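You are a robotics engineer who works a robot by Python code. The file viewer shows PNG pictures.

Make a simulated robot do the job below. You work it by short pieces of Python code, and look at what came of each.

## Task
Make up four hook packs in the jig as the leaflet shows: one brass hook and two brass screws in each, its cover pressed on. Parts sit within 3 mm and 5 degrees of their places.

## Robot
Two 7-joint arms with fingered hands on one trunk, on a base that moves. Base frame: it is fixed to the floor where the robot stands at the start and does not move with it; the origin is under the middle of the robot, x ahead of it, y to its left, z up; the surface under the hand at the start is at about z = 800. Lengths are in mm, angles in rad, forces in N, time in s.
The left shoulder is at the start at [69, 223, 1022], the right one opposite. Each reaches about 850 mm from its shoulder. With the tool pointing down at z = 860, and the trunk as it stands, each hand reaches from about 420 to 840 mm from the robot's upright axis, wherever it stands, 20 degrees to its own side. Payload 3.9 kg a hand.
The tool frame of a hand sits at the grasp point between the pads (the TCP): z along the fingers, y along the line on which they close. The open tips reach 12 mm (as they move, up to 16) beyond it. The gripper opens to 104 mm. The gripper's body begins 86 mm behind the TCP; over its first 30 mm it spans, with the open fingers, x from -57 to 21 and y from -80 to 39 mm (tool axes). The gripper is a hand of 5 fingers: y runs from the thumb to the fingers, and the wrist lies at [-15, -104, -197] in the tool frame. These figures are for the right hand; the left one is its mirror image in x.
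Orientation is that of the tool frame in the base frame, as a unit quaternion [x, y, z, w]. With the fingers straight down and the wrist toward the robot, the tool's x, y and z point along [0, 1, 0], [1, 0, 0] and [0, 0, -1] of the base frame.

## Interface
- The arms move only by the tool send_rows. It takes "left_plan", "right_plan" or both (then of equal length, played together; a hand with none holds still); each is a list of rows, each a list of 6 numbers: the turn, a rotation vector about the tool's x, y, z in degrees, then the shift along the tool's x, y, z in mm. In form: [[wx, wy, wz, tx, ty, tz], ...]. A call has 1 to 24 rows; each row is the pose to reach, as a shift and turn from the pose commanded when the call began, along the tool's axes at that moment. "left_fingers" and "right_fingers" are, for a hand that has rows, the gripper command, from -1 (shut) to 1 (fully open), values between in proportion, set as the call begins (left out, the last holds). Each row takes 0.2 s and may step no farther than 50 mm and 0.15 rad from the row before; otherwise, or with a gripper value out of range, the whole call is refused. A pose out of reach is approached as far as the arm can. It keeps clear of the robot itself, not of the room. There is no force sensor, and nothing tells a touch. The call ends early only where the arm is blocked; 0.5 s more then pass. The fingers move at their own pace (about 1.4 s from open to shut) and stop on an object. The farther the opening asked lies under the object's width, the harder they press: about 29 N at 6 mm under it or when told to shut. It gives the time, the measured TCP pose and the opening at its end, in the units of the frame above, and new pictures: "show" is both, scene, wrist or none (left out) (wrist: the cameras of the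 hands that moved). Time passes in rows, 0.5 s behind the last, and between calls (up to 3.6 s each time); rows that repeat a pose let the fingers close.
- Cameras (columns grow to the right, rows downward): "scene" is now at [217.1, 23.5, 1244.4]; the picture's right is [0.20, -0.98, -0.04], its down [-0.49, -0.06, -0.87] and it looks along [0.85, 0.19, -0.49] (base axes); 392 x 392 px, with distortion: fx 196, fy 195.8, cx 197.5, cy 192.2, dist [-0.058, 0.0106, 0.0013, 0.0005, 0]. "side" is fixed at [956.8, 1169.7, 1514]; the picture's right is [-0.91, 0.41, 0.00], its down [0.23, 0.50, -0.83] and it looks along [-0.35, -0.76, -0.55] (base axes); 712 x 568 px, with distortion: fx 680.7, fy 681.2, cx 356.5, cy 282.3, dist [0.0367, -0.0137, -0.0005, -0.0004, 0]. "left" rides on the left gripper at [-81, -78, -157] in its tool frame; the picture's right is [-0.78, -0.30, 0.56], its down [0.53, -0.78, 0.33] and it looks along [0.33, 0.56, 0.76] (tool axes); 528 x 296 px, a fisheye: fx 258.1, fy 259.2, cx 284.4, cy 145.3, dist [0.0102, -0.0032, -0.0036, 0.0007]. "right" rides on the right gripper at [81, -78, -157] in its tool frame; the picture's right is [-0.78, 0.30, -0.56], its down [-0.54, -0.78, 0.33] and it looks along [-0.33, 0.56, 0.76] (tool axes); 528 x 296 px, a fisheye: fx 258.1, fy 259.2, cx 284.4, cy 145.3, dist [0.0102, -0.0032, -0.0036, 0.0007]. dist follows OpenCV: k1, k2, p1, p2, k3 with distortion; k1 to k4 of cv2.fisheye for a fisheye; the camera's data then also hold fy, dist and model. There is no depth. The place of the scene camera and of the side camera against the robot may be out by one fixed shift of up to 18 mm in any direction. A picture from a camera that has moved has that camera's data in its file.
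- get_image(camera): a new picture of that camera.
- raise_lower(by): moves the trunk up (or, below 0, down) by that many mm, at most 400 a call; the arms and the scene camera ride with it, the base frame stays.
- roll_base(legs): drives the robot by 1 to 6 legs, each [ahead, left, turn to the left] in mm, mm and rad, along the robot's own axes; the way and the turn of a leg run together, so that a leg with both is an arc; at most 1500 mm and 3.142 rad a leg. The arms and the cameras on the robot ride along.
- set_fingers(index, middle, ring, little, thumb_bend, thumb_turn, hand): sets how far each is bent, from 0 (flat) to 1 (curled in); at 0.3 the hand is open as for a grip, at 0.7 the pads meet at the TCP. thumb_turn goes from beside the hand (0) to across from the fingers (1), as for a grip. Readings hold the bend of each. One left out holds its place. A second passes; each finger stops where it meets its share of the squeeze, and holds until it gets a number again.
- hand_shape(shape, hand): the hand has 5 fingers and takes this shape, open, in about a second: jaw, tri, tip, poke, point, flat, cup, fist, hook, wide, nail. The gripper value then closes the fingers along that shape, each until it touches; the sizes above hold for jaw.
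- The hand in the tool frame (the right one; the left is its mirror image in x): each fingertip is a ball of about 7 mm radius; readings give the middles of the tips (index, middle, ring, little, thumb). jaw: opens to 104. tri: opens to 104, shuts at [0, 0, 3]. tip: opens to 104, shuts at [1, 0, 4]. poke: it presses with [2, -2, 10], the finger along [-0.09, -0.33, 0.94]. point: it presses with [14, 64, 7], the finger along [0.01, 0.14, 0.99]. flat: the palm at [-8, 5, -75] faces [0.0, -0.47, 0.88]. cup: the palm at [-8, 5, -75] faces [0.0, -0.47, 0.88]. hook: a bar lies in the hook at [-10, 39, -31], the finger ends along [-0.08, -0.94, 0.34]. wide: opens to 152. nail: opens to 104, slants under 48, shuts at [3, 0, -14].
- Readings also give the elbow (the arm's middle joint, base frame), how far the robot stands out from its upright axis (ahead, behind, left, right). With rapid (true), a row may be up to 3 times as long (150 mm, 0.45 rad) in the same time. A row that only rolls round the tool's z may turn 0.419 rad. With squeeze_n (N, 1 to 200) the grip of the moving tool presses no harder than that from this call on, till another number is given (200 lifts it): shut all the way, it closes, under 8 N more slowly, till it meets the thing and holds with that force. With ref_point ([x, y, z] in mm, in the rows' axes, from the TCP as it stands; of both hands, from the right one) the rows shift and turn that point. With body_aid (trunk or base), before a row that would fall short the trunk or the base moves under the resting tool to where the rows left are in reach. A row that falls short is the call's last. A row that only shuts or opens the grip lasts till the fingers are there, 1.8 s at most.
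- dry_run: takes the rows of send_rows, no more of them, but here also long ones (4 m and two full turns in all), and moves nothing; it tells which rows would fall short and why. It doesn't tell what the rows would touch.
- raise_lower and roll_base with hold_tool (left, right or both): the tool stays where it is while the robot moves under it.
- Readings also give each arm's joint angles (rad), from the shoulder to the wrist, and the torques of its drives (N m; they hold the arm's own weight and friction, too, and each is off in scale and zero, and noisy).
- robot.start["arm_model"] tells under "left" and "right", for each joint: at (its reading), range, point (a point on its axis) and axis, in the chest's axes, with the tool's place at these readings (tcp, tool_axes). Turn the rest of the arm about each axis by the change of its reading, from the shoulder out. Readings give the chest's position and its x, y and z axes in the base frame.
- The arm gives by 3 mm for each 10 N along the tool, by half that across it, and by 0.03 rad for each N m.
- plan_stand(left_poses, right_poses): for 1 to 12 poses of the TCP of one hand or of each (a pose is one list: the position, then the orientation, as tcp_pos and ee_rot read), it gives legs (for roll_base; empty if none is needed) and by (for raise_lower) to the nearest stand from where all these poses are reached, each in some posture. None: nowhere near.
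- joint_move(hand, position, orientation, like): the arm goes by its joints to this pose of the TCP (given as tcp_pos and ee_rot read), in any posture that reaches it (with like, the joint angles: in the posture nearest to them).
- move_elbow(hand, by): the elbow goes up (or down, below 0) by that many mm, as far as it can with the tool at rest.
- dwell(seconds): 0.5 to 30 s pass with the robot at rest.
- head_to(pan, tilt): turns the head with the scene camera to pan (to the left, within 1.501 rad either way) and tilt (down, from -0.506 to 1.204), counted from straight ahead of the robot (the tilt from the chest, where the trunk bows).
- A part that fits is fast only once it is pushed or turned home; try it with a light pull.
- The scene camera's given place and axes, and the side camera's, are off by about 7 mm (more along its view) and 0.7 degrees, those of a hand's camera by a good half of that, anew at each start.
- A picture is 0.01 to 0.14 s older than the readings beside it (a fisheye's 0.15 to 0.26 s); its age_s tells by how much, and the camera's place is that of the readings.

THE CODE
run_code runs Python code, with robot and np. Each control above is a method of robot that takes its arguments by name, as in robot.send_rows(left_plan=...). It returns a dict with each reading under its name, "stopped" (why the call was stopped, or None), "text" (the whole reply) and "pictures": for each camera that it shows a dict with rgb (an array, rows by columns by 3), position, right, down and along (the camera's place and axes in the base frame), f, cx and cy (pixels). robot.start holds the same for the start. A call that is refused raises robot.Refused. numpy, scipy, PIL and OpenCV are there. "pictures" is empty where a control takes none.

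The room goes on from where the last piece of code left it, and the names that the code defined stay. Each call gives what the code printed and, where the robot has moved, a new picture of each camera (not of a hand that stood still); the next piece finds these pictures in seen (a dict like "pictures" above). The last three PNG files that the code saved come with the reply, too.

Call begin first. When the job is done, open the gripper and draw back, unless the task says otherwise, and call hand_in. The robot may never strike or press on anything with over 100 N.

Request:
begin()

```text
The code runs in /workdir/runs/start0.
t: 0.0
left_tcp_pos: [558.7, 229.4, 1025.5]
left_ee_rot: [0.707, 0.707, 0.0, 0.001]
left_gripper_width: 103.7
left_shape: jaw
left_bend: [0.3, 0.3, 0.3, 0.3, 0.3, 0.97]
left_fingertips: [[-5.0, 57.3, 3.1], [11.2, 59.3, 3.2], [28.3, 59.9, -0.3], [42.5, 57.3, -18.8], [-0.2, -58.8, 2.3]]
left_joint angles: [1.604, 0.618, -0.599, 1.758, 0.948, -2.014, 0.667]
left_joint torques: [15.8, 1.94, 5.68, 0.88, -0.37, 1.07, 0.04]
left_elbow: [340.5, 402.9, 991.7]
right_tcp_pos: [562.1, -268.5, 1093.4]
right_ee_rot: [0.707, 0.707, -0.001, -0.001]
right_gripper_width: 103.5
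right_shape: jaw
right_bend: [0.3, 0.3, 0.3, 0.3, 0.3, 0.97]
right_fingertips: [[6.2, 58.3, 3.6], [-10.8, 59.3, 3.8], [-28.1, 59.6, 0.0], [-43.1, 56.8, -18.5], [0.4, -58.9, 2.3]]
right_joint angles: [1.958, 0.771, -0.911, 1.566, -1.916, 1.874, -2.512]
right_joint torques: [13.1, -0.66, 4.26, 0.01, -0.53, -0.84, 0.13]
right_elbow: [309.6, -437.5, 1078.8]
trunk travel left (down, up): [-150.0, 241.0]
robot x, y, heading: [4.0, -4.5, -0.002]
stands out: [638.0, 431.0, 483.0, 520.0]
chest position: [33.0, 0.4, 1029.3]
chest axes: [[0.978, 0.0, -0.2084], [0.0, 1.0, 0.0002], [0.2084, -0.0002, 0.978]]
head pan, tilt: [0.202, 0.309]
at 0 s; pictures: scene, right, left, side
```

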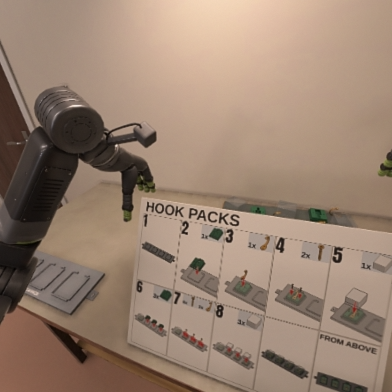

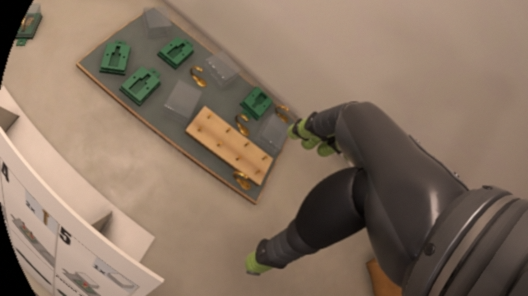

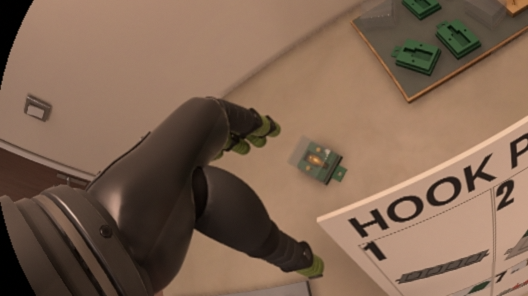

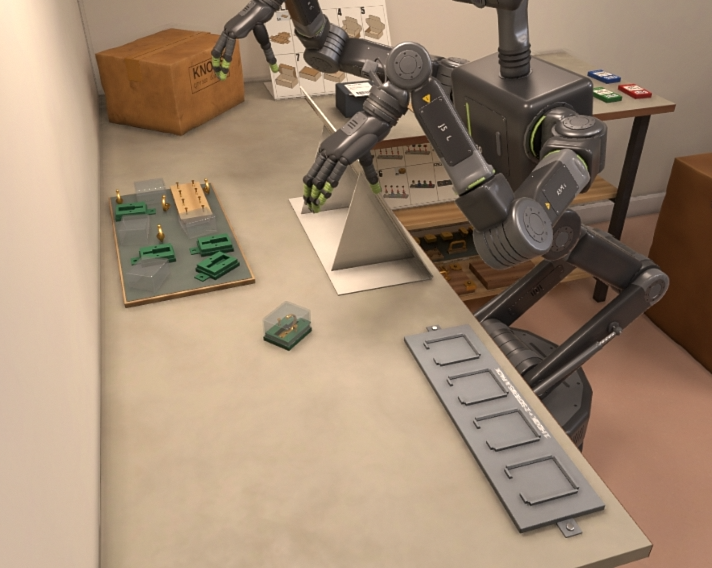

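```python
import numpy as np, cv2, json
from PIL import Image
s=robot.start
print(s.keys())
print(s['arm_model'])
for k,v in s['pictures'].items():
    print(k,{a:(b if a!='rgb' else b.shape) for a,b in v.items()})
def save(img,name,scale=1,box=None):
    if box is not None:
        x0,y0,x1,y1=box; img=img[y0:y1,x0:x1]
    im=Image.fromarray(img)
    im=im.resize((int(im.width*scale),int(im.height*scale)),Image.LANCZOS)
    im.save(name)
save(s['pictures']['scene']['rgb'],'a.png',4,(110,180,392,392))
save(s['pictures']['side']['rgb'],'b.png',4,(90,160,340,370))
```

```text
dict_keys(['stopped', 'text', 't', 'left_tcp_pos', 'left_ee_rot', 'left_gripper_width', 'left_shape', 'left_bend', 'left_fingertips', 'left_joint angles', 'left_joint torques', 'left_elbow', 'right_tcp_pos', 'right_ee_rot', 'right_gripper_width', 'right_shape', 'right_bend', 'right_fingertips', 'right_joint angles', 'right_joint torques', 'right_elbow', 'trunk travel left (down, up)', 'robot x, y, heading', 'stands out', 'chest position', 'chest axes', 'head pan, tilt', 'pictures', 'arm_model'])
{'left': {'at': [1.60396, 0.61837, -0.59778, 1.75772, 0.94841, -2.01376, 0.66672], 'range': [[-1.15192, 2.96706], [-0.40143, 2.56563], [-2.56563, 2.56563], [0.03491, 2.51327], [-2.86234, 2.86234], [-2.00713, 2.00713], [-3.00197, 3.00197]], 'point': [[37.1, 153.8, 0.2], [37.1, 223.3, 0.2], [117.2, 280.2, 3.0], [309.9, 404.0, 26.5], [340.5, 359.7, 109.3], [369.3, 244.9, 277.4], [410.9, 244.9, 241.5]], 'axis': [[0.0, -1.0, 0.0002], [-0.0358, 0.0002, 0.9994], [-0.8144, -0.5796, -0.0291], [0.499, -0.6737, -0.5452], [-0.1399, 0.5582, -0.8178], [-0.404, -0.7862, -0.4675], [-0.7567, 0.0001, 0.6537]], 'slides': [False, False, False, False, False, False, False], 'tcp': [513.0, 229.8, 106.7], 'tool_axes': [[-0.0004, 1.0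, -0.0006], [0.9775, 0.0005, 0.2109], [0.2109, -0.0005, -0.9775]]}, 'right': {'at': [1.95826, 0.77144, -0.91036, 1.56556, -1.91724, 1.87396, -2.51153], 'range': [[-1.15192, 2.96706], [-0.40143, 2.56563], [-2.56563, 2.56563], [0.03491, 2.51327], [-2.86234, 2.86234], [-2.00713, 2.00713], [-3.00197, 3.00197]], 'point': [[37.1, -153.3, 0.2], [37.1, -222.8, 0.3], [102.3, -291.3, 27.1], [259.9, -439.9, 105.2], [300.1, -399.4, 185.8], [357.5, -283.7, 345.8], [399.1, -283.7, 309.8]], 'axis': [[0.0, -1.0, 0.0002], [0.3804, -0.0002, -0.9248], [0.663, -0.6971, 0.2729], [-0.6959, -0.4397, 0.5678], [0.2793, 0.5627, 0.7781], [-0.386, 0.8077, -0.4456], [0.7558, -0.0001, -0.6548]], 'slides': [False, False, False, False, False, False, False], 'tcp': [501.0, -268.7, 174.8], 'tool_axes': [[-0.0002, 1.0, -0.0003], [0.9778, 0.0002, 0.2095], [0.2095, -0.0003, -0.9778]]}}
scene {'position': array([ 217.1,   23.5, 1244.4]), 'right': array([ 0.1966, -0.9796, -0.0421]), 'down': array([-0.4892, -0.0608, -0.8701]), 'along': array([ 0.8497,  0.1916, -0.4911]), 'f': 196.0, 'cx': 197.5, 'cy': 192.2, 'fy': 195.8, 'dist': array([-0.058 ,  0.0106,  0.0013,  0.0005,  0.    ]), 'model': 'radial', 'age_s': 0.091, 'rgb': (392, 392, 3)}
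right {'position': array([ 485.1, -187.9, 1251.7]), 'right': array([ 0.2967, -0.7762,  0.5563]), 'down': array([-0.7779, -0.5344, -0.3307]), 'along': array([ 0.5539, -0.3347, -0.7624]), 'f': 258.1, 'cx': 284.4, 'cy': 145.3, 'fy': 259.2, 'dist': array([ 0.0102, -0.0032, -0.0036,  0.0007]), 'model': 'fisheye', 'age_s': 0.217, 'rgb': (296, 528, 3)}
left {'position': array([ 481.7,  149.4, 1181. ]), 'right': array([-0.2949, -0.777 , -0.5562]), 'down': array([-0.7775,  0.5334, -0.3329]), 'along': array([ 0.5553,  0.3342, -0.7615]), 'f': 258.1, 'cx': 284.4, 'cy': 145.3, 'fy': 259.2, 'dist': array([ 0.0102, -0.0032, -0.0036,  0.0007]), 'model': 'fisheye', 'age_s': 0.218, 'rgb': (296, 528, 3)}
side {'position': array([ 956.8, 1169.7, 1514. ]), 'right': array([-0.9099,  0.4149,  0.    ]), 'down': array([ 0.2286,  0.5014, -0.8345]), 'along': array([-0.3462, -0.7593, -0.551 ]), 'f': 680.7, 'cx': 356.5, 'cy': 282.3, 'fy': 681.2, 'dist': array([ 0.0367, -0.0137, -0.0005, -0.0004,  0.    ]), 'model': 'radial', 'age_s': 0.079, 'rgb': (568, 712, 3)}
at 0 s; pictures: a.png, b.png
```

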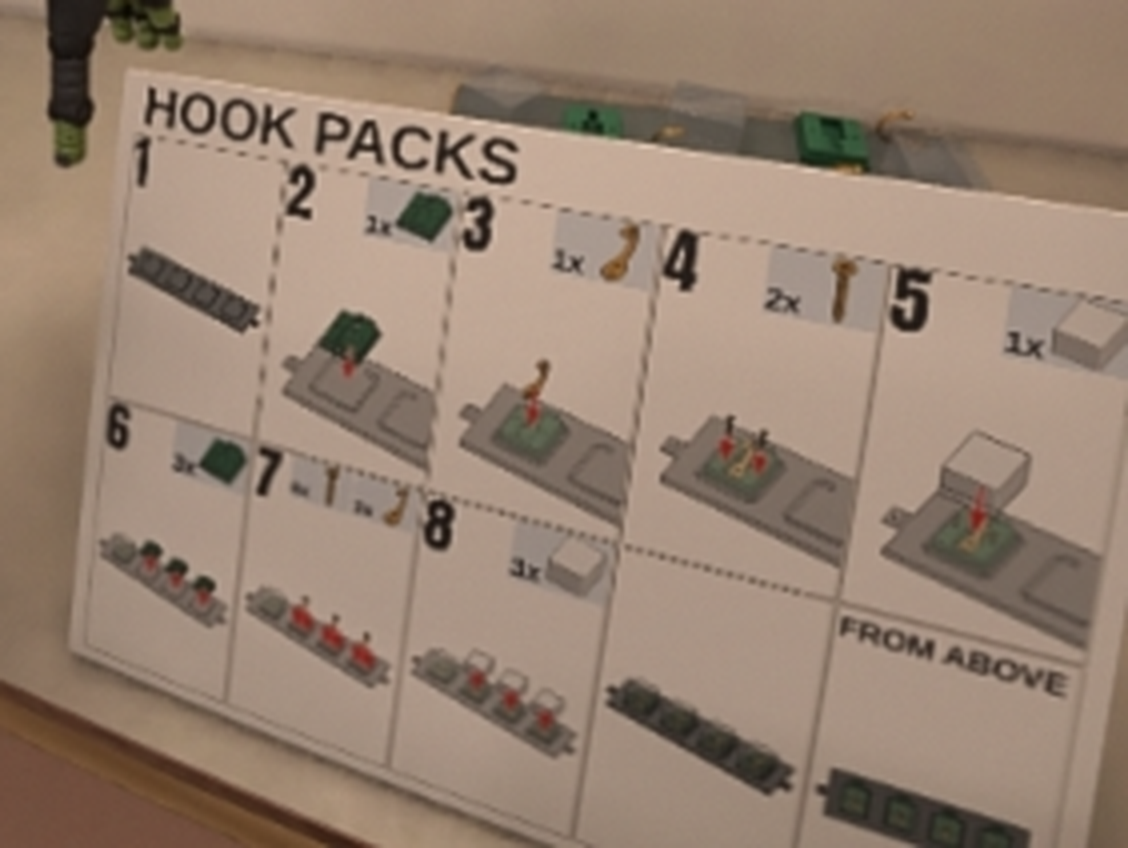

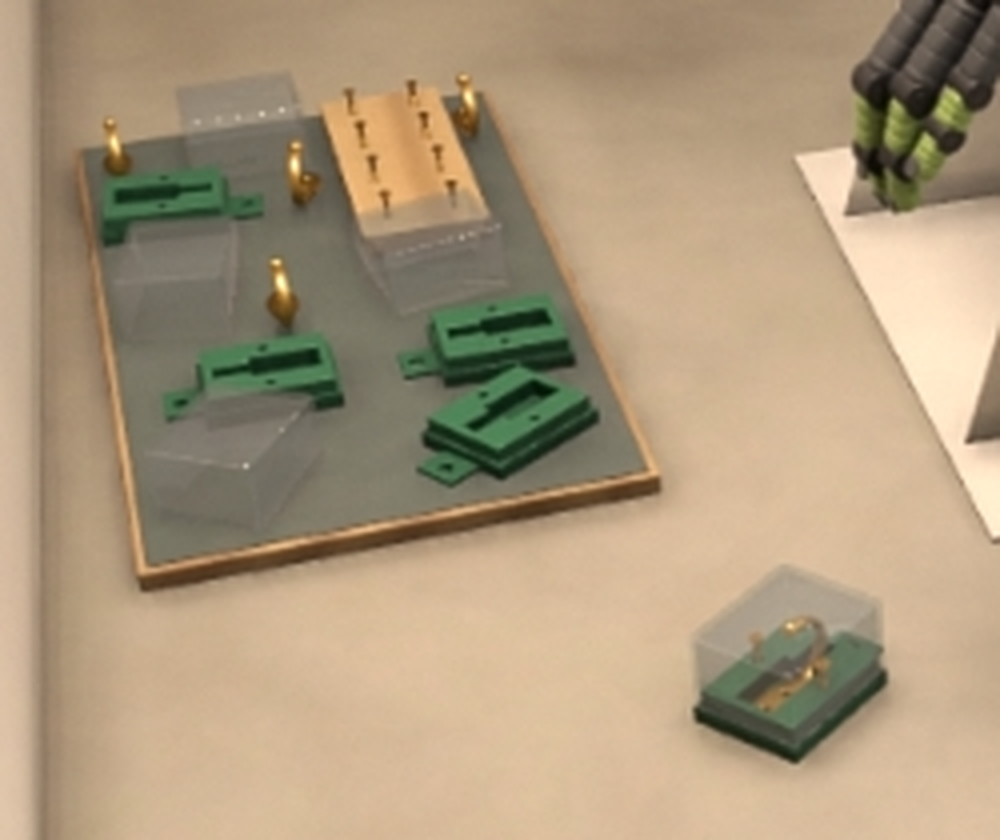

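```python
from scipy.spatial.transform import Rotation as Rot
def KD(p):
    return np.array([[p['f'],0,p['cx']],[0,p['fy'],p['cy']],[0,0,1.]]),np.array(p['dist'],float)
def camR(p):
    R=np.array([p['right'],p['down'],p['along']],float).T
    u,_,vt=np.linalg.svd(R); return u@vt
def ray(p,uv):
    K,D=KD(p); uv=np.array(uv,float).reshape(-1,1,2)
    if p['model']=='fisheye': n=cv2.fisheye.undistortPoints(uv,K,D)
    else: n=cv2.undistortPoints(uv,K,D)
    n=n.reshape(-1,2); d=np.c_[n,np.ones(len(n))]@camR(p).T
    return d/np.linalg.norm(d,axis=1,keepdims=True)
def onz(p,uv,z):
    d=ray(p,uv); o=np.array(p['position'],float)
    return o+d*((z-o[2])/d[:,2])[:,None]
def proj(p,P):
    K,D=KD(p); P=np.array(P,float).reshape(-1,3)
    c=(P-p['position'])@camR(p)
    if p['model']=='fisheye':
        r=np.hypot(c[:,0],c[:,1]); th=np.arctan2(r,c[:,2])
        td=th*(1+D[0]*th**2+D[1]*th**4+D[2]*th**6+D[3]*th**8)
        sc=td/np.maximum(r,1e-9)
        return np.c_[K[0,0]*c[:,0]*sc+K[0,2],K[1,1]*c[:,1]*sc+K[1,2]]
    return cv2.projectPoints(c.reshape(-1,1,3),np.zeros(3),np.zeros(3),K,D)[0].reshape(-1,2)
def tri(obs):
    A=np.zeros((3,3));b=np.zeros(3)
    for p,uv in obs:
        d=ray(p,uv)[0];M=np.eye(3)-np.outer(d,d);A+=M;b+=M@p['position']
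    X=np.linalg.solve(A,b)
    return X,[np.round(proj(p,X)[0]-uv,1) for p,uv in obs]
np.set_printoptions(precision=2,suppress=True,linewidth=150)
S=s['pictures']['side']
for n,uv in dict(tray1=(125,305),tray2=(255,281),tray3=(211,183),tray4=(109,198),sample=(287,335),jig1=(405,338),jig2=(467,324),jig3=(605,510),jig4=(520,531),st1=(289,200),st2=(338,294),st3=(432,278),corner=(651,545),wall1=(100,400),wall2=(98,200)).items():
    print(n,onz(S,uv,800)[0])
r=robot.head_to(pan=-0.05,tilt=0.55)
p1=r['pictures']['scene']
save(p1['rgb'],'a.png',3)
r=robot.head_to(pan=0.9,tilt=0.6)
p2=r['pictures']['scene']
save(p2['rgb'],'b.png',3)
print(r['text'])
```

```text
tray1 [919.13  80.25 800.  ]
tray2 [682.47 101.46 800.  ]
tray3 [ 648.6  -359.86  800.  ]
tray4 [ 884.58 -376.47  800.  ]
sample [683.41 284.84 800.  ]
jig1 [504.43 375.56 800.  ]
jig2 [387.8  385.43 800.  ]
jig3 [439.29 788.12 800.  ]
jig4 [555.02 769.91 800.  ]
st1 [ 507.02 -195.25  800.  ]
st2 [555.75 207.41 800.  ]
st3 [369.99 232.4  800.  ]
corner [424.23 849.6  800.  ]
wall1 [991.59 317.84 800.  ]
wall2 [ 909.01 -376.08  800.  ]
t: 2.8
left_tcp_pos: [558.7, 229.4, 1025.2]
left_ee_rot: [0.707, 0.707, -0.001, 0.0]
left_gripper_width: 103.7
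left_shape: jaw
left_bend: [0.3, 0.3, 0.3, 0.3, 0.3, 0.97]
left_fingertips: [[-5.0, 57.3, 3.1], [11.2, 59.3, 3.2], [28.3, 59.9, -0.3], [42.5, 57.3, -18.8], [-0.2, -58.8, 2.3]]
left_joint angles: [1.604, 0.618, -0.599, 1.758, 0.948, -2.014, 0.667]
left_joint torques: [16.85, 1.21, 5.5, 1.1, -0.3, 1.07, 0.09]
left_elbow: [341.2, 404.8, 990.3]
right_tcp_pos: [562.3, -268.9, 1093.2]
right_ee_rot: [0.707, 0.707, -0.001, -0.002]
right_gripper_width: 103.5
right_shape: jaw
right_bend: [0.3, 0.3, 0.3, 0.3, 0.3, 0.97]
right_fingertips: [[6.2, 58.3, 3.6], [-10.8, 59.3, 3.8], [-28.1, 59.6, 0.0], [-43.1, 56.8, -18.5], [0.4, -58.9, 2.3]]
right_joint angles: [1.958, 0.771, -0.911, 1.564, -1.916, 1.873, -2.513]
right_joint torques: [13.03, -0.72, 4.78, -0.67, -0.58, -0.79, 0.12]
right_elbow: [307.1, -440.9, 1080.2]
trunk travel left (down, up): [-150.0, 241.0]
robot x, y, heading: [4.0, -4.5, -0.002]
stands out: [638.0, 431.0, 483.0, 520.0]
chest position: [33.0, 0.4, 1029.3]
chest axes: [[0.978, 0.0, -0.2084], [0.0, 1.0, 0.0002], [0.2084, -0.0002, 0.978]]
head pan, tilt: [0.901, 0.602]
at 3 s; pictures: scene, side, a.png, b.png
```

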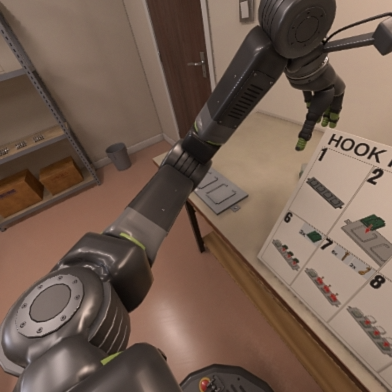

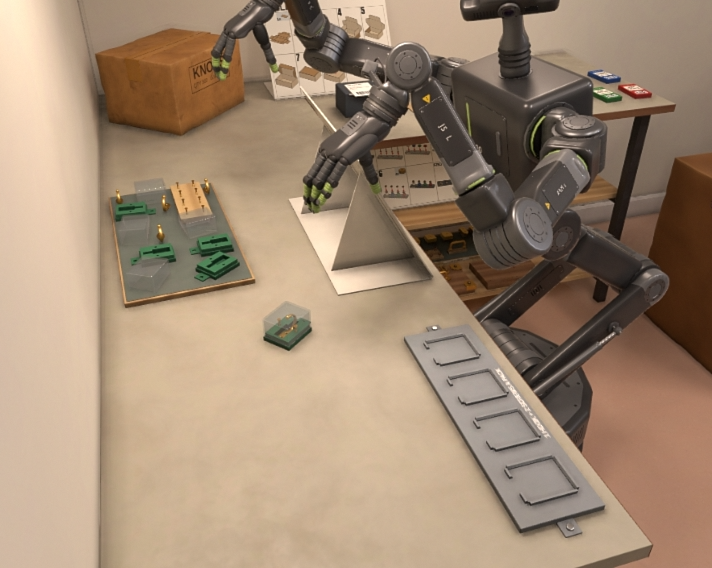

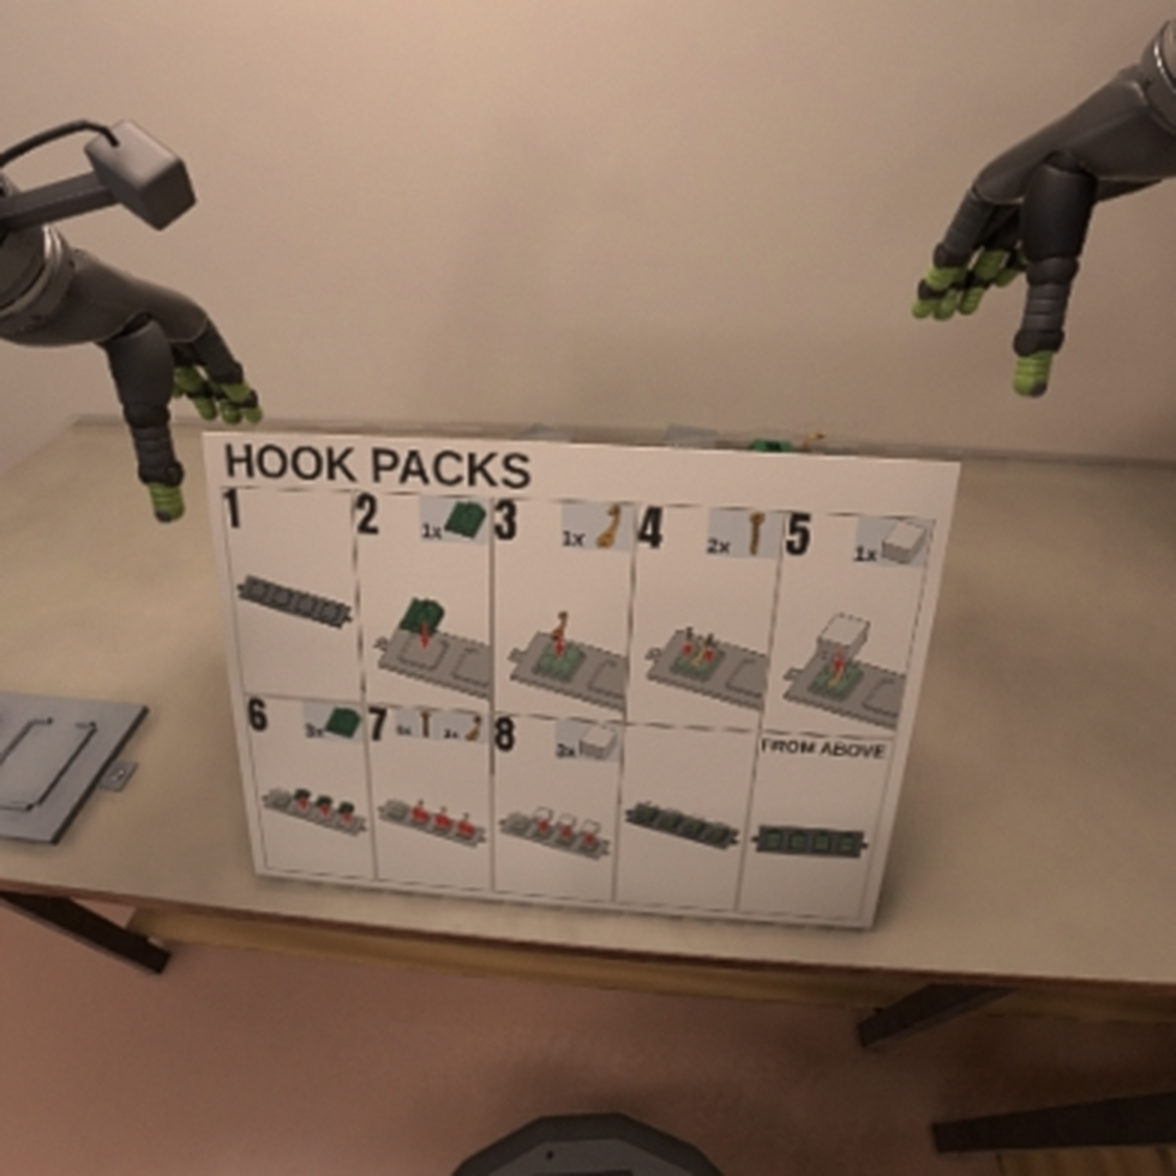

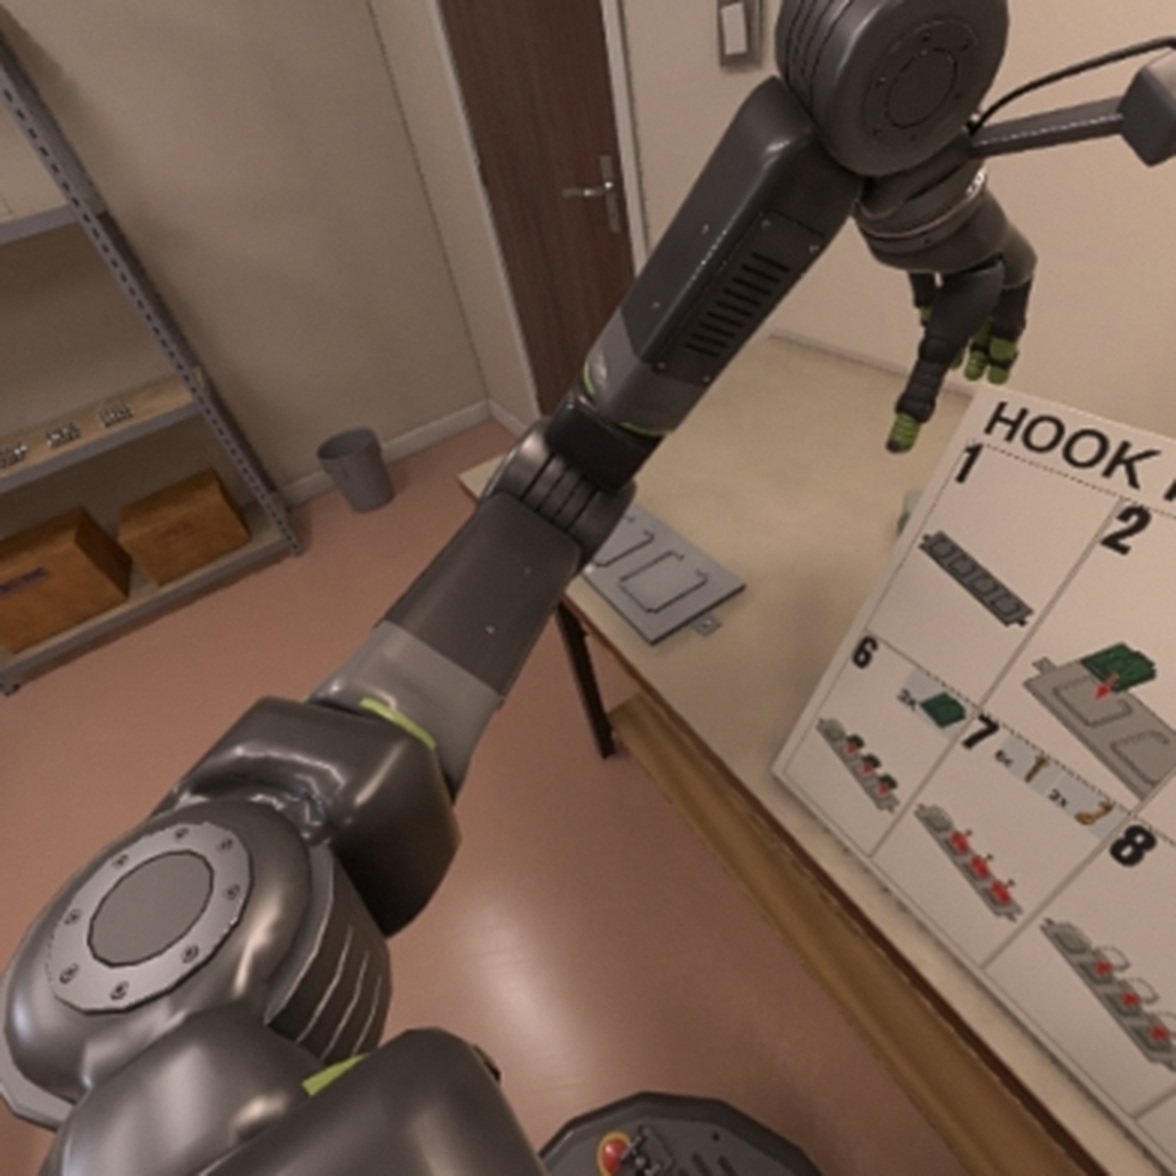

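```python
p0=s['pictures']['scene']; L0=s['pictures']['left']; R0=s['pictures']['right']
print('TL',tri([(p1,(203/3,433/3)),(L0,(317,218)),(p0,(141,197))]))
print('TR',tri([(p1,(960/3,463/3)),(R0,(164,281)),(S,(300,88))]))
print('BL',onz(p1,(256/3,878/3),800),'BR',onz(p1,(873/3,928/3),800))
print('edge',onz(p1,[(0,893/3),(600/3,945/3),(1170/3,982/3)],800))
print('jig',onz(p1,[(148/3,706/3),(55/3,842/3)],806))
save(S['rgb'],'a.png',4,(260,60,480,310))
save(S['rgb'],'b.png',4,(390,310,660,568))
save(R0['rgb'],'c.png',4,(60,0,320,220))
```

```text
TL (array([ 523.43,  207.93, 1046.09]), [array([ 0.2, -0.9]), array([-3. ,  2.7]), array([0.9, 0.9])])
TR (array([ 464.78, -221.15, 1049.63]), [array([1.1, 0.9]), array([-7.2,  3.1]), array([-3.1, -0.5])])
BL [[358.47 212.19 800.  ]] BR [[ 310.09 -196.96  800.  ]]
edge [[ 351.11  386.87  800.  ]
 [ 310.56  -19.67  800.  ]
 [ 265.73 -375.06  800.  ]]
jig [[497.56 351.14 806.  ]
 [383.01 363.44 806.  ]]
at 3 s; pictures: a.png, b.png, c.png
```

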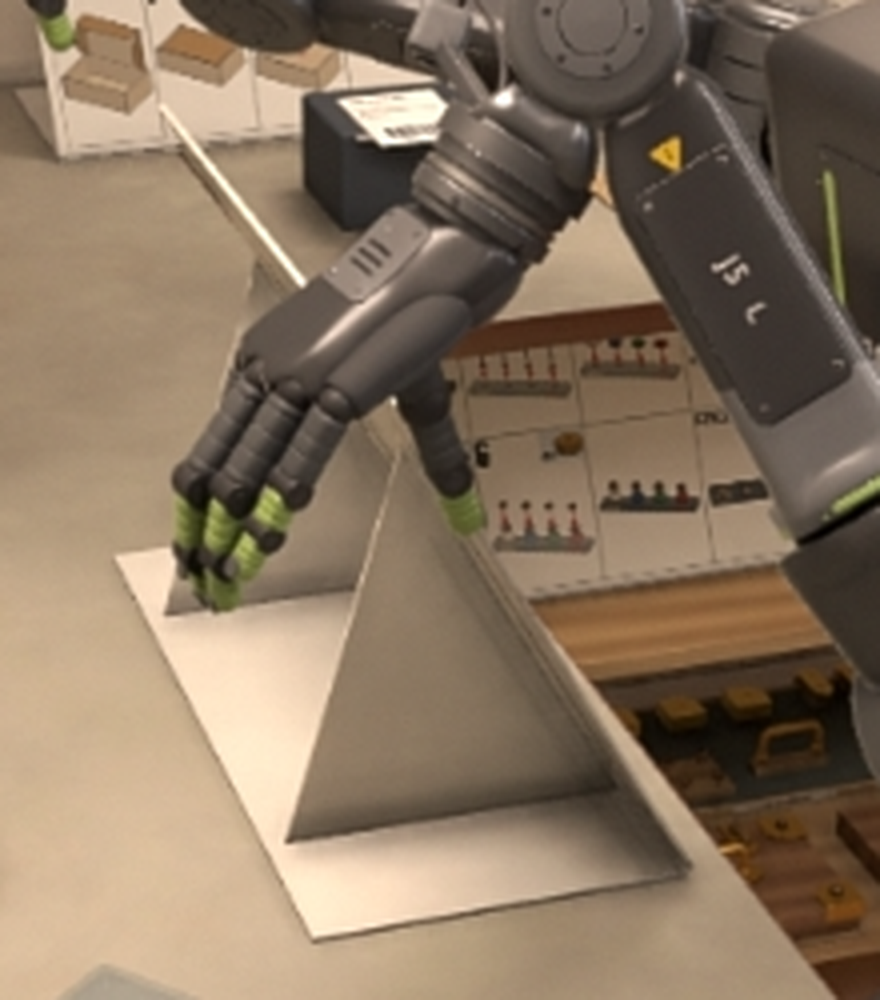

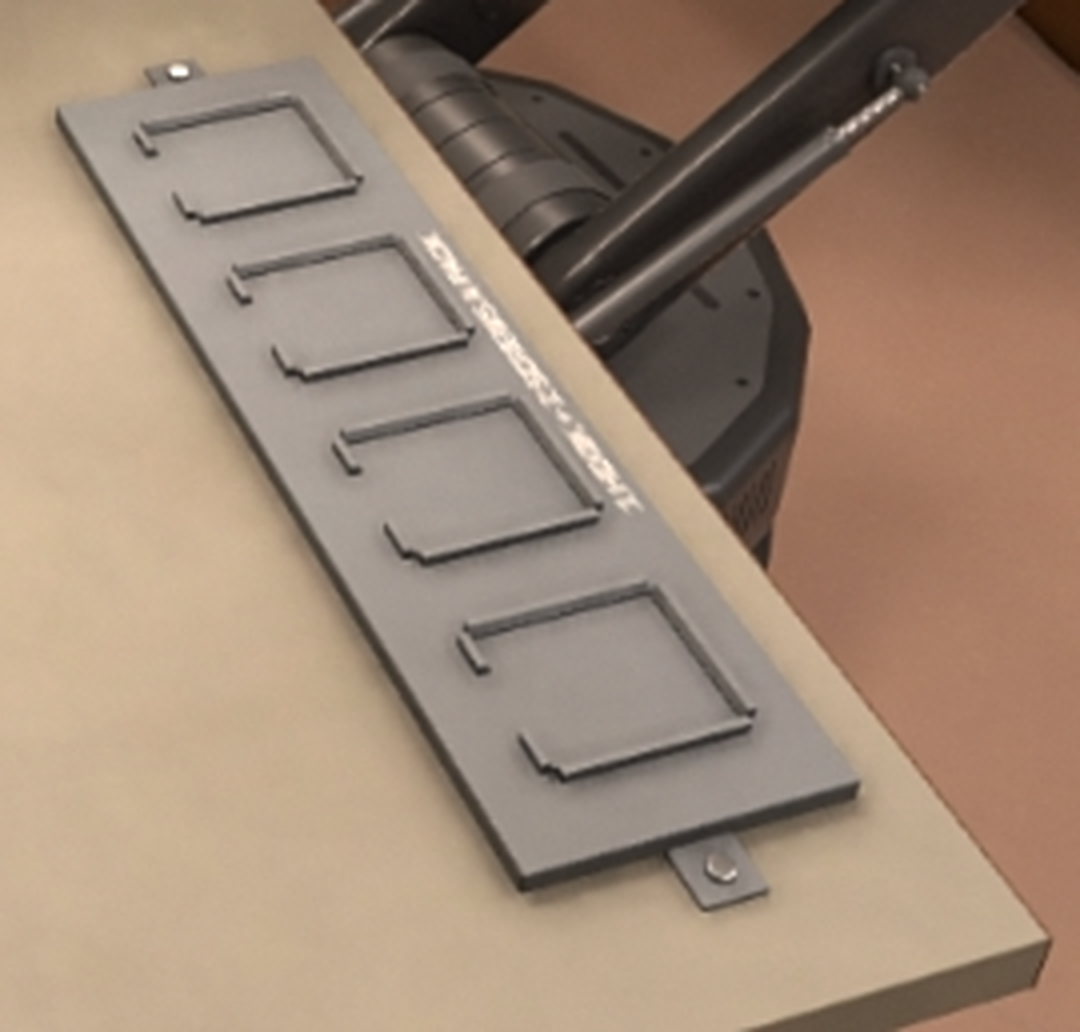

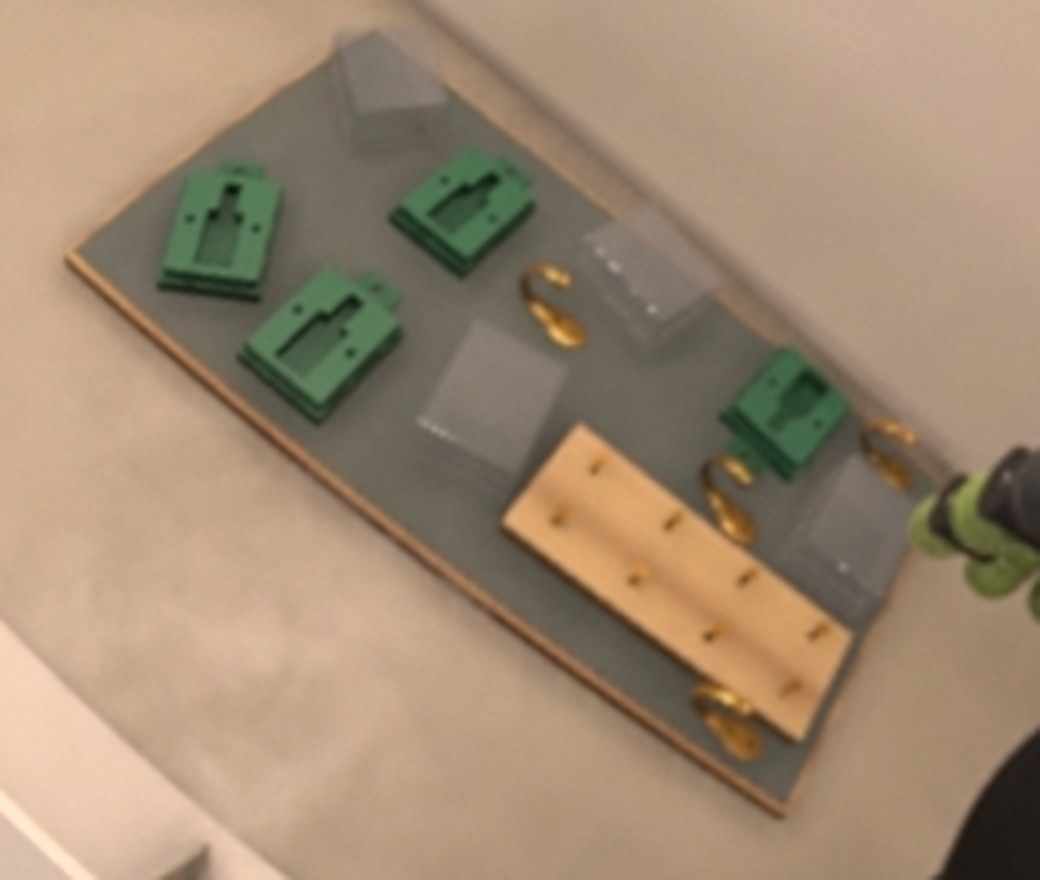

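```python
R0d=np.array([[0,1,0],[1,0,0],[0,0,-1.]]).T
def Rz(deg): return Rot.from_euler('z',deg,degrees=True).as_matrix()
def Rx(deg): return Rot.from_euler('x',deg,degrees=True).as_matrix()
def Ry(deg): return Rot.from_euler('y',deg,degrees=True).as_matrix()
def Rdown(yaw=0): return Rz(yaw)@R0d
ST={'r':r}
def upd(r):
    if 'left_tcp_pos' in r: ST['r']=r
    if r.get('stopped'): print('STOPPED:',r['stopped'])
    return r
def pose(h):
    r=ST['r']; return np.array(r[h+'_tcp_pos'],float),Rot.from_quat(r[h+'_ee_rot']).as_matrix()
def mkrows(h,P,R=None,step=40,astep=7.5,nmin=1):
    p,Rc=pose(h)
    if R is None: R=Rc
    t=Rc.T@(np.array(P,float)-p); w=Rot.from_matrix(Rc.T@R).as_rotvec(degrees=True)
    n=max(nmin,int(np.ceil(np.linalg.norm(t)/step)),int(np.ceil(np.linalg.norm(w)/astep)))
    return [list(map(float,np.r_[w*i/n,t*i/n])) for i in range(1,n+1)]
def move(h,P,R=None,step=40,astep=7.5,**kw):
    if R is None: R=pose(h)[1]
    for it in range(10):
        rows=mkrows(h,P,R,step,astep)
        last=len(rows)<=24
        r=upd(robot.send_rows(**{h+'_plan':rows[:24]},**kw))
        if last or r['stopped']: break
    return r
def rel(h,d,step=40,**kw):
    p,R=pose(h); return move(h,p+np.array(d,float),R,step=step,**kw)
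AM=s['arm_model']
def fk(h,q,r=None):
    r=r or ST['r']; m=AM[h]
    Rm=np.eye(3); tm=np.zeros(3); pts=[]
    for i in range(7):
        a=np.array(m['axis'][i]);a=a/np.linalg.norm(a);p=np.array(m['point'][i])
        pts.append(Rm@p+tm)
        Ri=Rot.from_rotvec(a*(q[i]-m['at'][i])).as_matrix()
        tm=tm+Rm@(p-Ri@p); Rm=Rm@Ri
    pts.append(Rm@np.array(m['tcp'])+tm)
    C=np.array(r['chest axes']).T; c=np.array(r['chest position'])
    return np.array(pts)@C.T+c, C@Rm@np.array(m['tool_axes']).T
def stat(hs=('left','right')):
    r=ST['r']
    for h in hs:
        p,R=pose(h); e=Rot.from_matrix(R@R0d.T).as_euler('ZYX',degrees=True)
        print(h,p,'ypr',e,'w',r[h+'_gripper_width'],'elb',r[h+'_elbow'],'q',r[h+'_joint angles'])
    print('base',r['robot x, y, heading'],'chest',r['chest position'],'pitch %.1f'%np.degrees(np.arcsin(-r['chest axes'][0][2])),'trunk',r['trunk travel left (down, up)'],'t',r['t'])
r=rel('left',[0,40,0]); stat()
r=upd(robot.raise_lower(by=120)); stat()
r=upd(robot.raise_lower(by=100)); stat()
print(r['text'])
print(fk('right',r['right_joint angles']))
```

```text
left [ 558.5  271.4 1025.9] ypr [-0.    0.08 -0.08] w 103.7 elb [312.9, 440.8, 1006.5] q [1.648, 0.764, -0.665, 1.738, 1.063, -1.918, 0.632]
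right [ 562.  -268.3 1093.5] ypr [0.   0.16 0.  ] w 103.5 elb [308.8, -440.0, 1076.4] q [1.962, 0.77, -0.909, 1.564, -1.916, 1.876, -2.512]
base [4.0, -4.5, -0.002] chest [32.2, -0.1, 1029.1] pitch 12.1 trunk [-150.0, 241.0] t 4.3
left [ 559.4  269.1 1144.5] ypr [-0.    0.49 -0.16] w 103.7 elb [294.3, 405.5, 1113.5] q [1.429, 0.628, -0.567, 1.583, 0.885, -1.913, 0.489]
right [ 563.5 -269.1 1212.4] ypr [ 0.   -0.16  0.  ] w 103.5 elb [268.5, -433.8, 1220.2] q [1.881, 0.745, -1.1, 1.415, -1.887, 1.712, -2.562]
base [4.0, -4.5, -0.002] chest [-10.9, 0.5, 1153.1] pitch 3.4 trunk [-270.0, 121.0] t 6.4
left [ 558.   269.6 1244.9] ypr [-0.16  0.08 -0.08] w 103.7 elb [298.0, 381.3, 1206.9] q [1.333, 0.532, -0.454, 1.529, 0.745, -1.948, 0.394]
right [ 562.4 -269.4 1313.7] ypr [0.   0.08 0.08] w 103.5 elb [252.5, -427.0, 1336.3] q [1.871, 0.73, -1.187, 1.349, -1.855, 1.651, -2.585]
base [4.0, -4.5, -0.002] chest [-26.4, -0.4, 1254.2] pitch 0.3 trunk [-370.0, 21.0] t 8.2
t: 8.2
left_tcp_pos: [558.0, 269.6, 1244.9]
left_ee_rot: [0.708, 0.706, -0.001, 0.0]
left_gripper_width: 103.7
left_shape: jaw
left_bend: [0.3, 0.3, 0.3, 0.3, 0.3, 0.97]
left_fingertips: [[-5.0, 57.3, 3.1], [11.2, 59.3, 3.2], [28.3, 59.9, -0.3], [42.5, 57.3, -18.8], [-0.2, -58.8, 2.3]]
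left_joint angles: [1.333, 0.532, -0.454, 1.529, 0.745, -1.948, 0.394]
left_joint torques: [18.43, 1.62, 4.71, 2.39, -0.02, 1.14, 0.16]
left_elbow: [298.0, 381.3, 1206.9]
right_tcp_pos: [562.4, -269.4, 1313.7]
right_ee_rot: [0.707, 0.707, 0.0, -0.001]
right_gripper_width: 103.5
right_shape: jaw
right_bend: [0.3, 0.3, 0.3, 0.3, 0.3, 0.97]
right_fingertips: [[6.2, 58.3, 3.6], [-10.8, 59.3, 3.8], [-28.1, 59.6, 0.0], [-43.1, 56.8, -18.5], [0.4, -58.9, 2.3]]
right_joint angles: [1.871, 0.73, -1.187, 1.349, -1.855, 1.651, -2.585]
right_joint torques: [15.06, -1.57, 4.81, -0.98, -0.48, -0.71, 0.11]
right_elbow: [252.5, -427.0, 1336.3]
trunk travel left (down, up): [-370.0, 21.0]
robot x, y, heading: [4.0, -4.5, -0.002]
stands out: [639.0, 319.0, 458.0, 504.0]
chest position: [-26.4, -0.4, 1254.2]
chest axes: [[1.0, 0.0, -0.005], [0.0, 1.0, 0.0001], [0.005, -0.0001, 1.0]]
head pan, tilt: [0.902, 0.602]
(array([[  10.7 , -153.7 , 1254.2 ],
       [  10.71, -223.2 , 1254.29],
       [  80.76, -288.72, 1275.78],
       [ 253.77, -427.89, 1336.75],
       [ 326.07, -392.85, 1394.17],
       [ 454.79, -284.4 , 1512.29],
       [ 488.01, -284.37, 1468.44],
       [ 559.65, -269.31, 1315.22]]), array([[-0.,  1.,  0.],
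       [ 1.,  0., -0.],
       [-0.,  0., -1.]]))
at 8 s; pictures: scene, right, left, side
```

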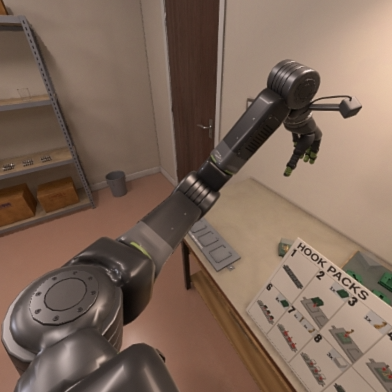

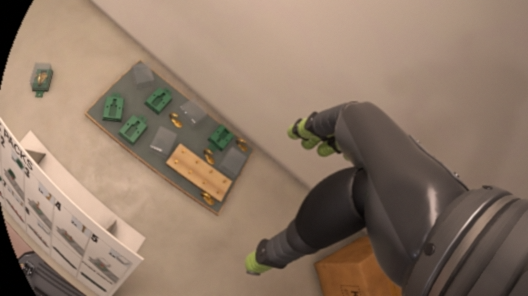

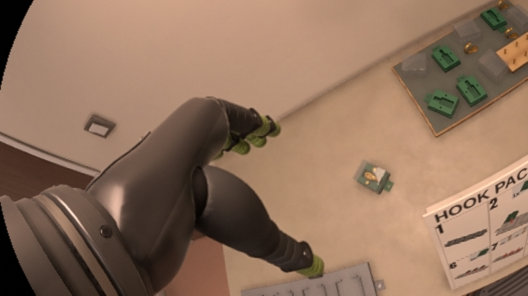

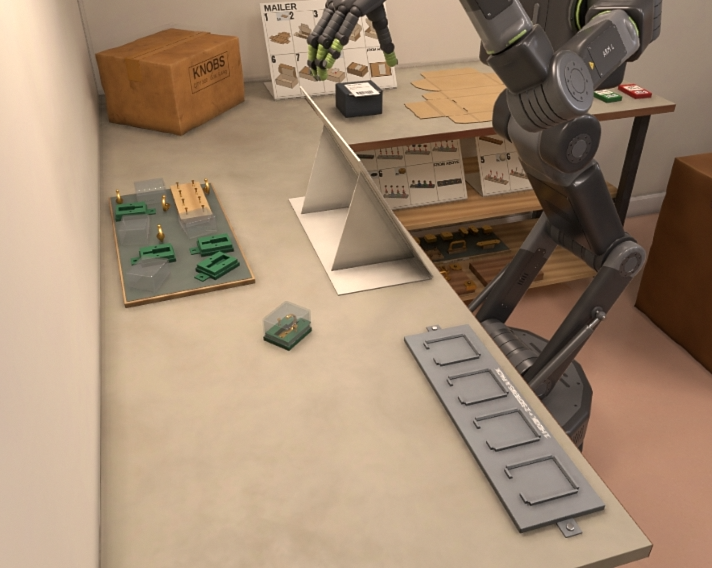

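```python
r=upd(robot.head_to(pan=0,tilt=1.2)); pd=r['pictures']['scene']; save(pd['rgb'],'a.png',2.5)
r=upd(robot.head_to(pan=-1.2,tilt=0.9)); pr=r['pictures']['scene']; save(pr['rgb'],'b.png',2.5)
r=upd(robot.head_to(pan=1.3,tilt=1.0)); pl=r['pictures']['scene']; save(pl['rgb'],'c.png',2.5)
print(pd['position'],pr['position'],pl['position'])
```

```text
[  59.4   -0.2 1414.4] [  27.5  -85.8 1438.3] [  16.6   80.6 1429.7]
at 14 s; pictures: scene, side, a.png, b.png, c.png
```

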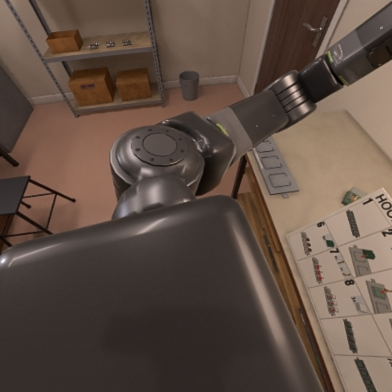

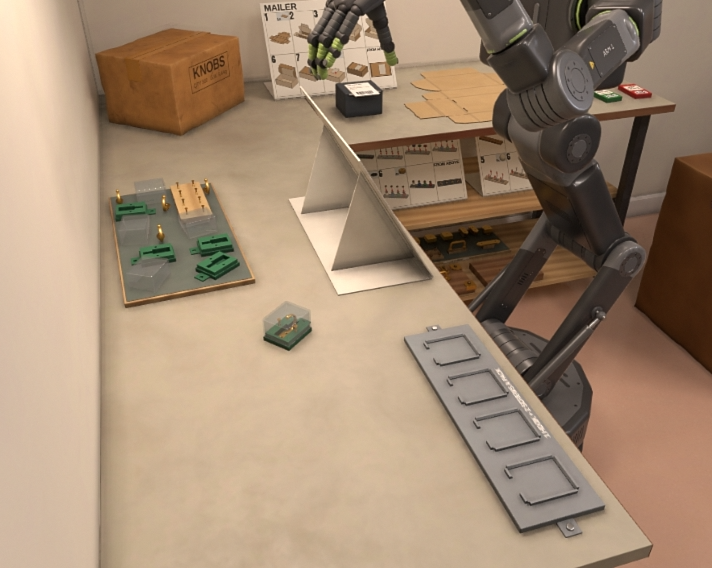

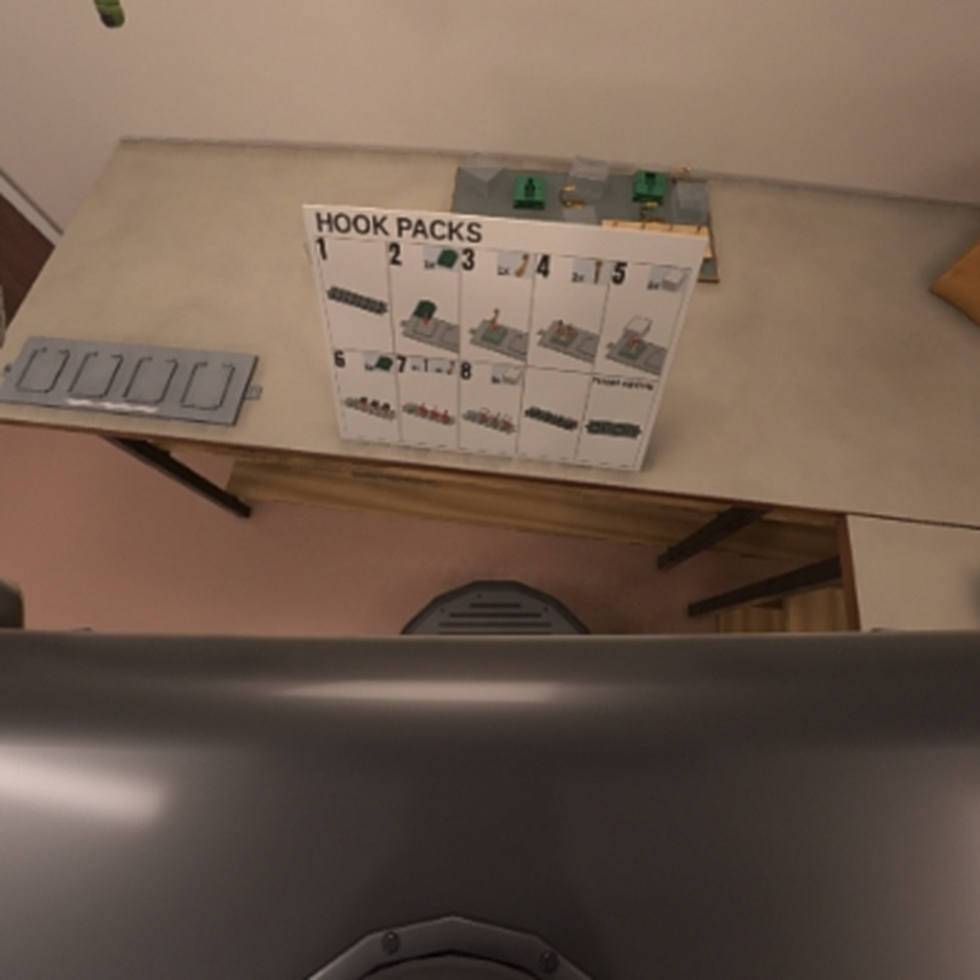

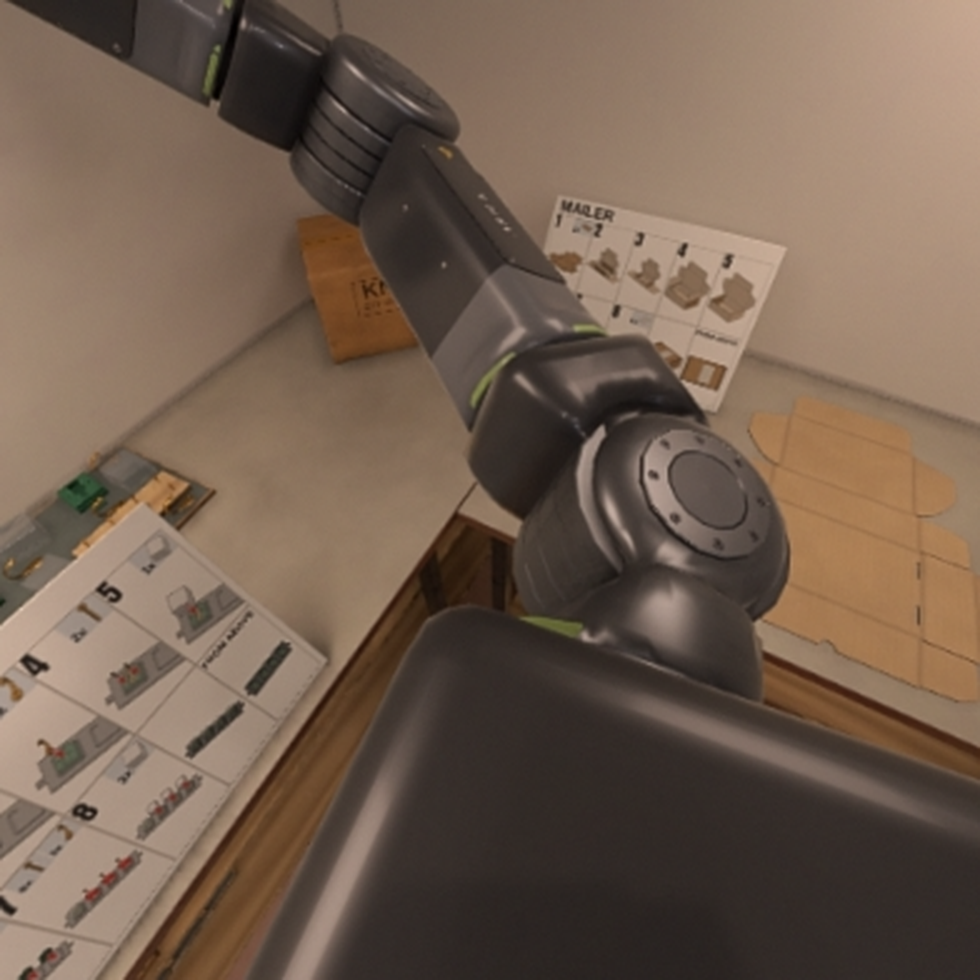

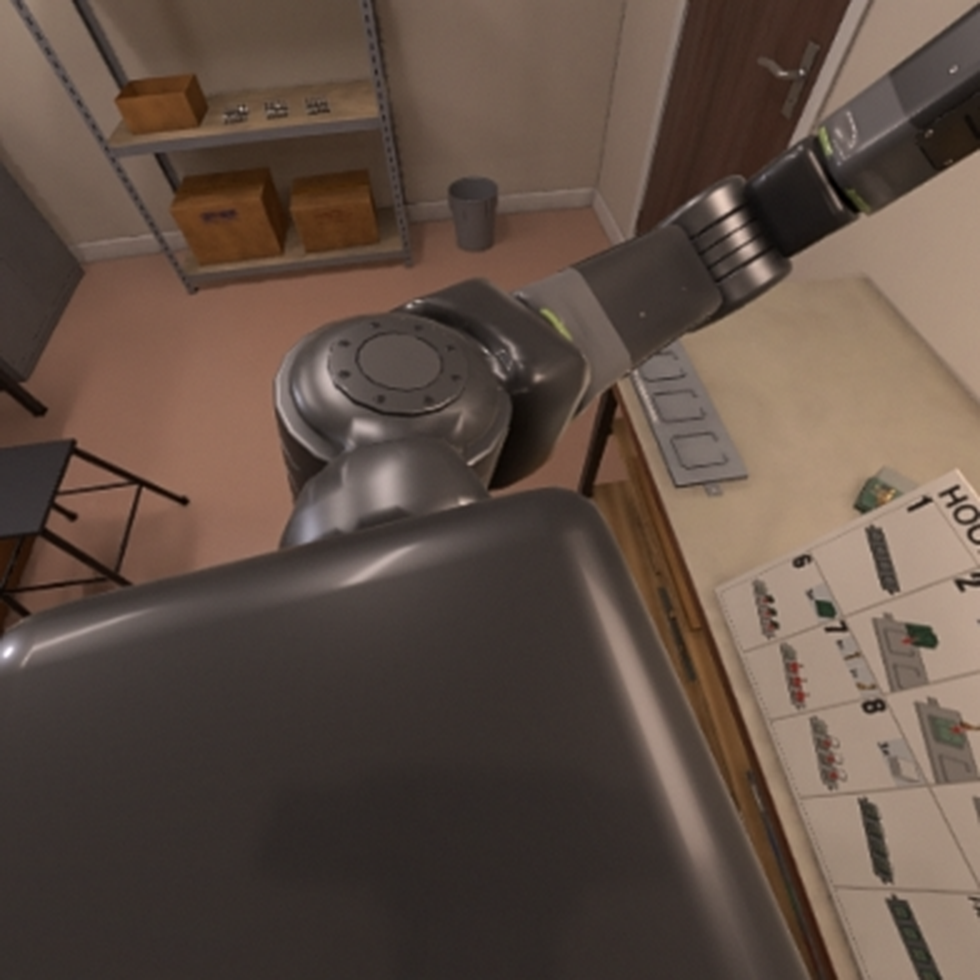

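```python
f=lambda *a: np.array(a,float)/2.5
print('leg L foot',onz(pd,f(247,515),0),'leg R foot',onz(pd,f(660,567),0),'leg3',onz(pd,f(690,612),0))
print('table edge',onz(pd,[f(0,420),f(400,462),f(846,513)],800))
print('table2 edge',onz(pd,[f(846,513),f(860,628)],800))
for z in (100,150,200,250,300):
    print(z,'base front',onz(pd,f(492,580),z),onz(p1,(590/3,1112/3),z),'shelf',onz(pd,[f(228,492),f(680,548)],z))
print(tri([(pd,f(492,580)),(p1,(585/3,1113/3))]))
print('TL',tri([(p1,(203/3,433/3)),(pd,f(303,205)),(pl,f(957,470))]))
print('TR',tri([(p1,(960/3,463/3)),(pd,f(707,237)),(pr,f(143,503))]))
print('wall',onz(pd,[f(122,140),f(970,208)],800))
print('stool',onz(pl,[f(187,500),f(130,583)],0))
```

```text
leg L foot [[486.82 754.14   0.  ]] leg R foot [[ 330.18 -484.4     0.  ]] leg3 [[ 201.33 -555.87    0.  ]]
table edge [[ 391.66  738.69  800.  ]
 [ 321.13  128.1   800.  ]
 [ 248.12 -473.87  800.  ]]
table2 edge [[ 248.12 -473.87  800.  ]
 [  98.85 -454.54  800.  ]]
100 base front [[277.02   4.82 100.  ]] [[265.91 -15.95 100.  ]] shelf [[ 525.88  770.15  100.  ]
 [ 363.31 -511.96  100.  ]]
150 base front [[268.74   4.63 150.  ]] [[263.3 -15.5 150. ]] shelf [[ 508.14  740.85  150.  ]
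 [ 351.75 -492.49  150.  ]]
200 base front [[260.46   4.44 200.  ]] [[260.68 -15.04 200.  ]] shelf [[ 490.39  711.54  200.  ]
 [ 340.19 -473.03  200.  ]]
250 base front [[252.18   4.25 250.  ]] [[258.07 -14.59 250.  ]] shelf [[ 472.65  682.24  250.  ]
 [ 328.62 -453.56  250.  ]]
300 base front [[243.9    4.06 300.  ]] [[255.46 -14.13 300.  ]] shelf [[ 454.9   652.93  300.  ]
 [ 317.06 -434.09  300.  ]]
(array([259.05,  -2.01, 210.74]), [array([ 1. , -0.1]), array([-1.6,  0.2])])
TL (array([ 517.57,  205.12, 1047.07]), [array([0.1, 0.2]), array([-0.6, -1.2]), array([-0.7,  0.9])])
TR (array([ 459.21, -216.1 , 1051.4 ]), [array([0.3, 1.9]), array([0.5, 0.9]), array([-2.5, -0.7])])
wall [[1018.95  738.62  800.  ]
 [ 837.15 -880.5   800.  ]]
stool [[-790.24 1176.89    0.  ]
 [-954.    906.9     0.  ]]
at 14 s; pictures: none, as the robot has not moved
```

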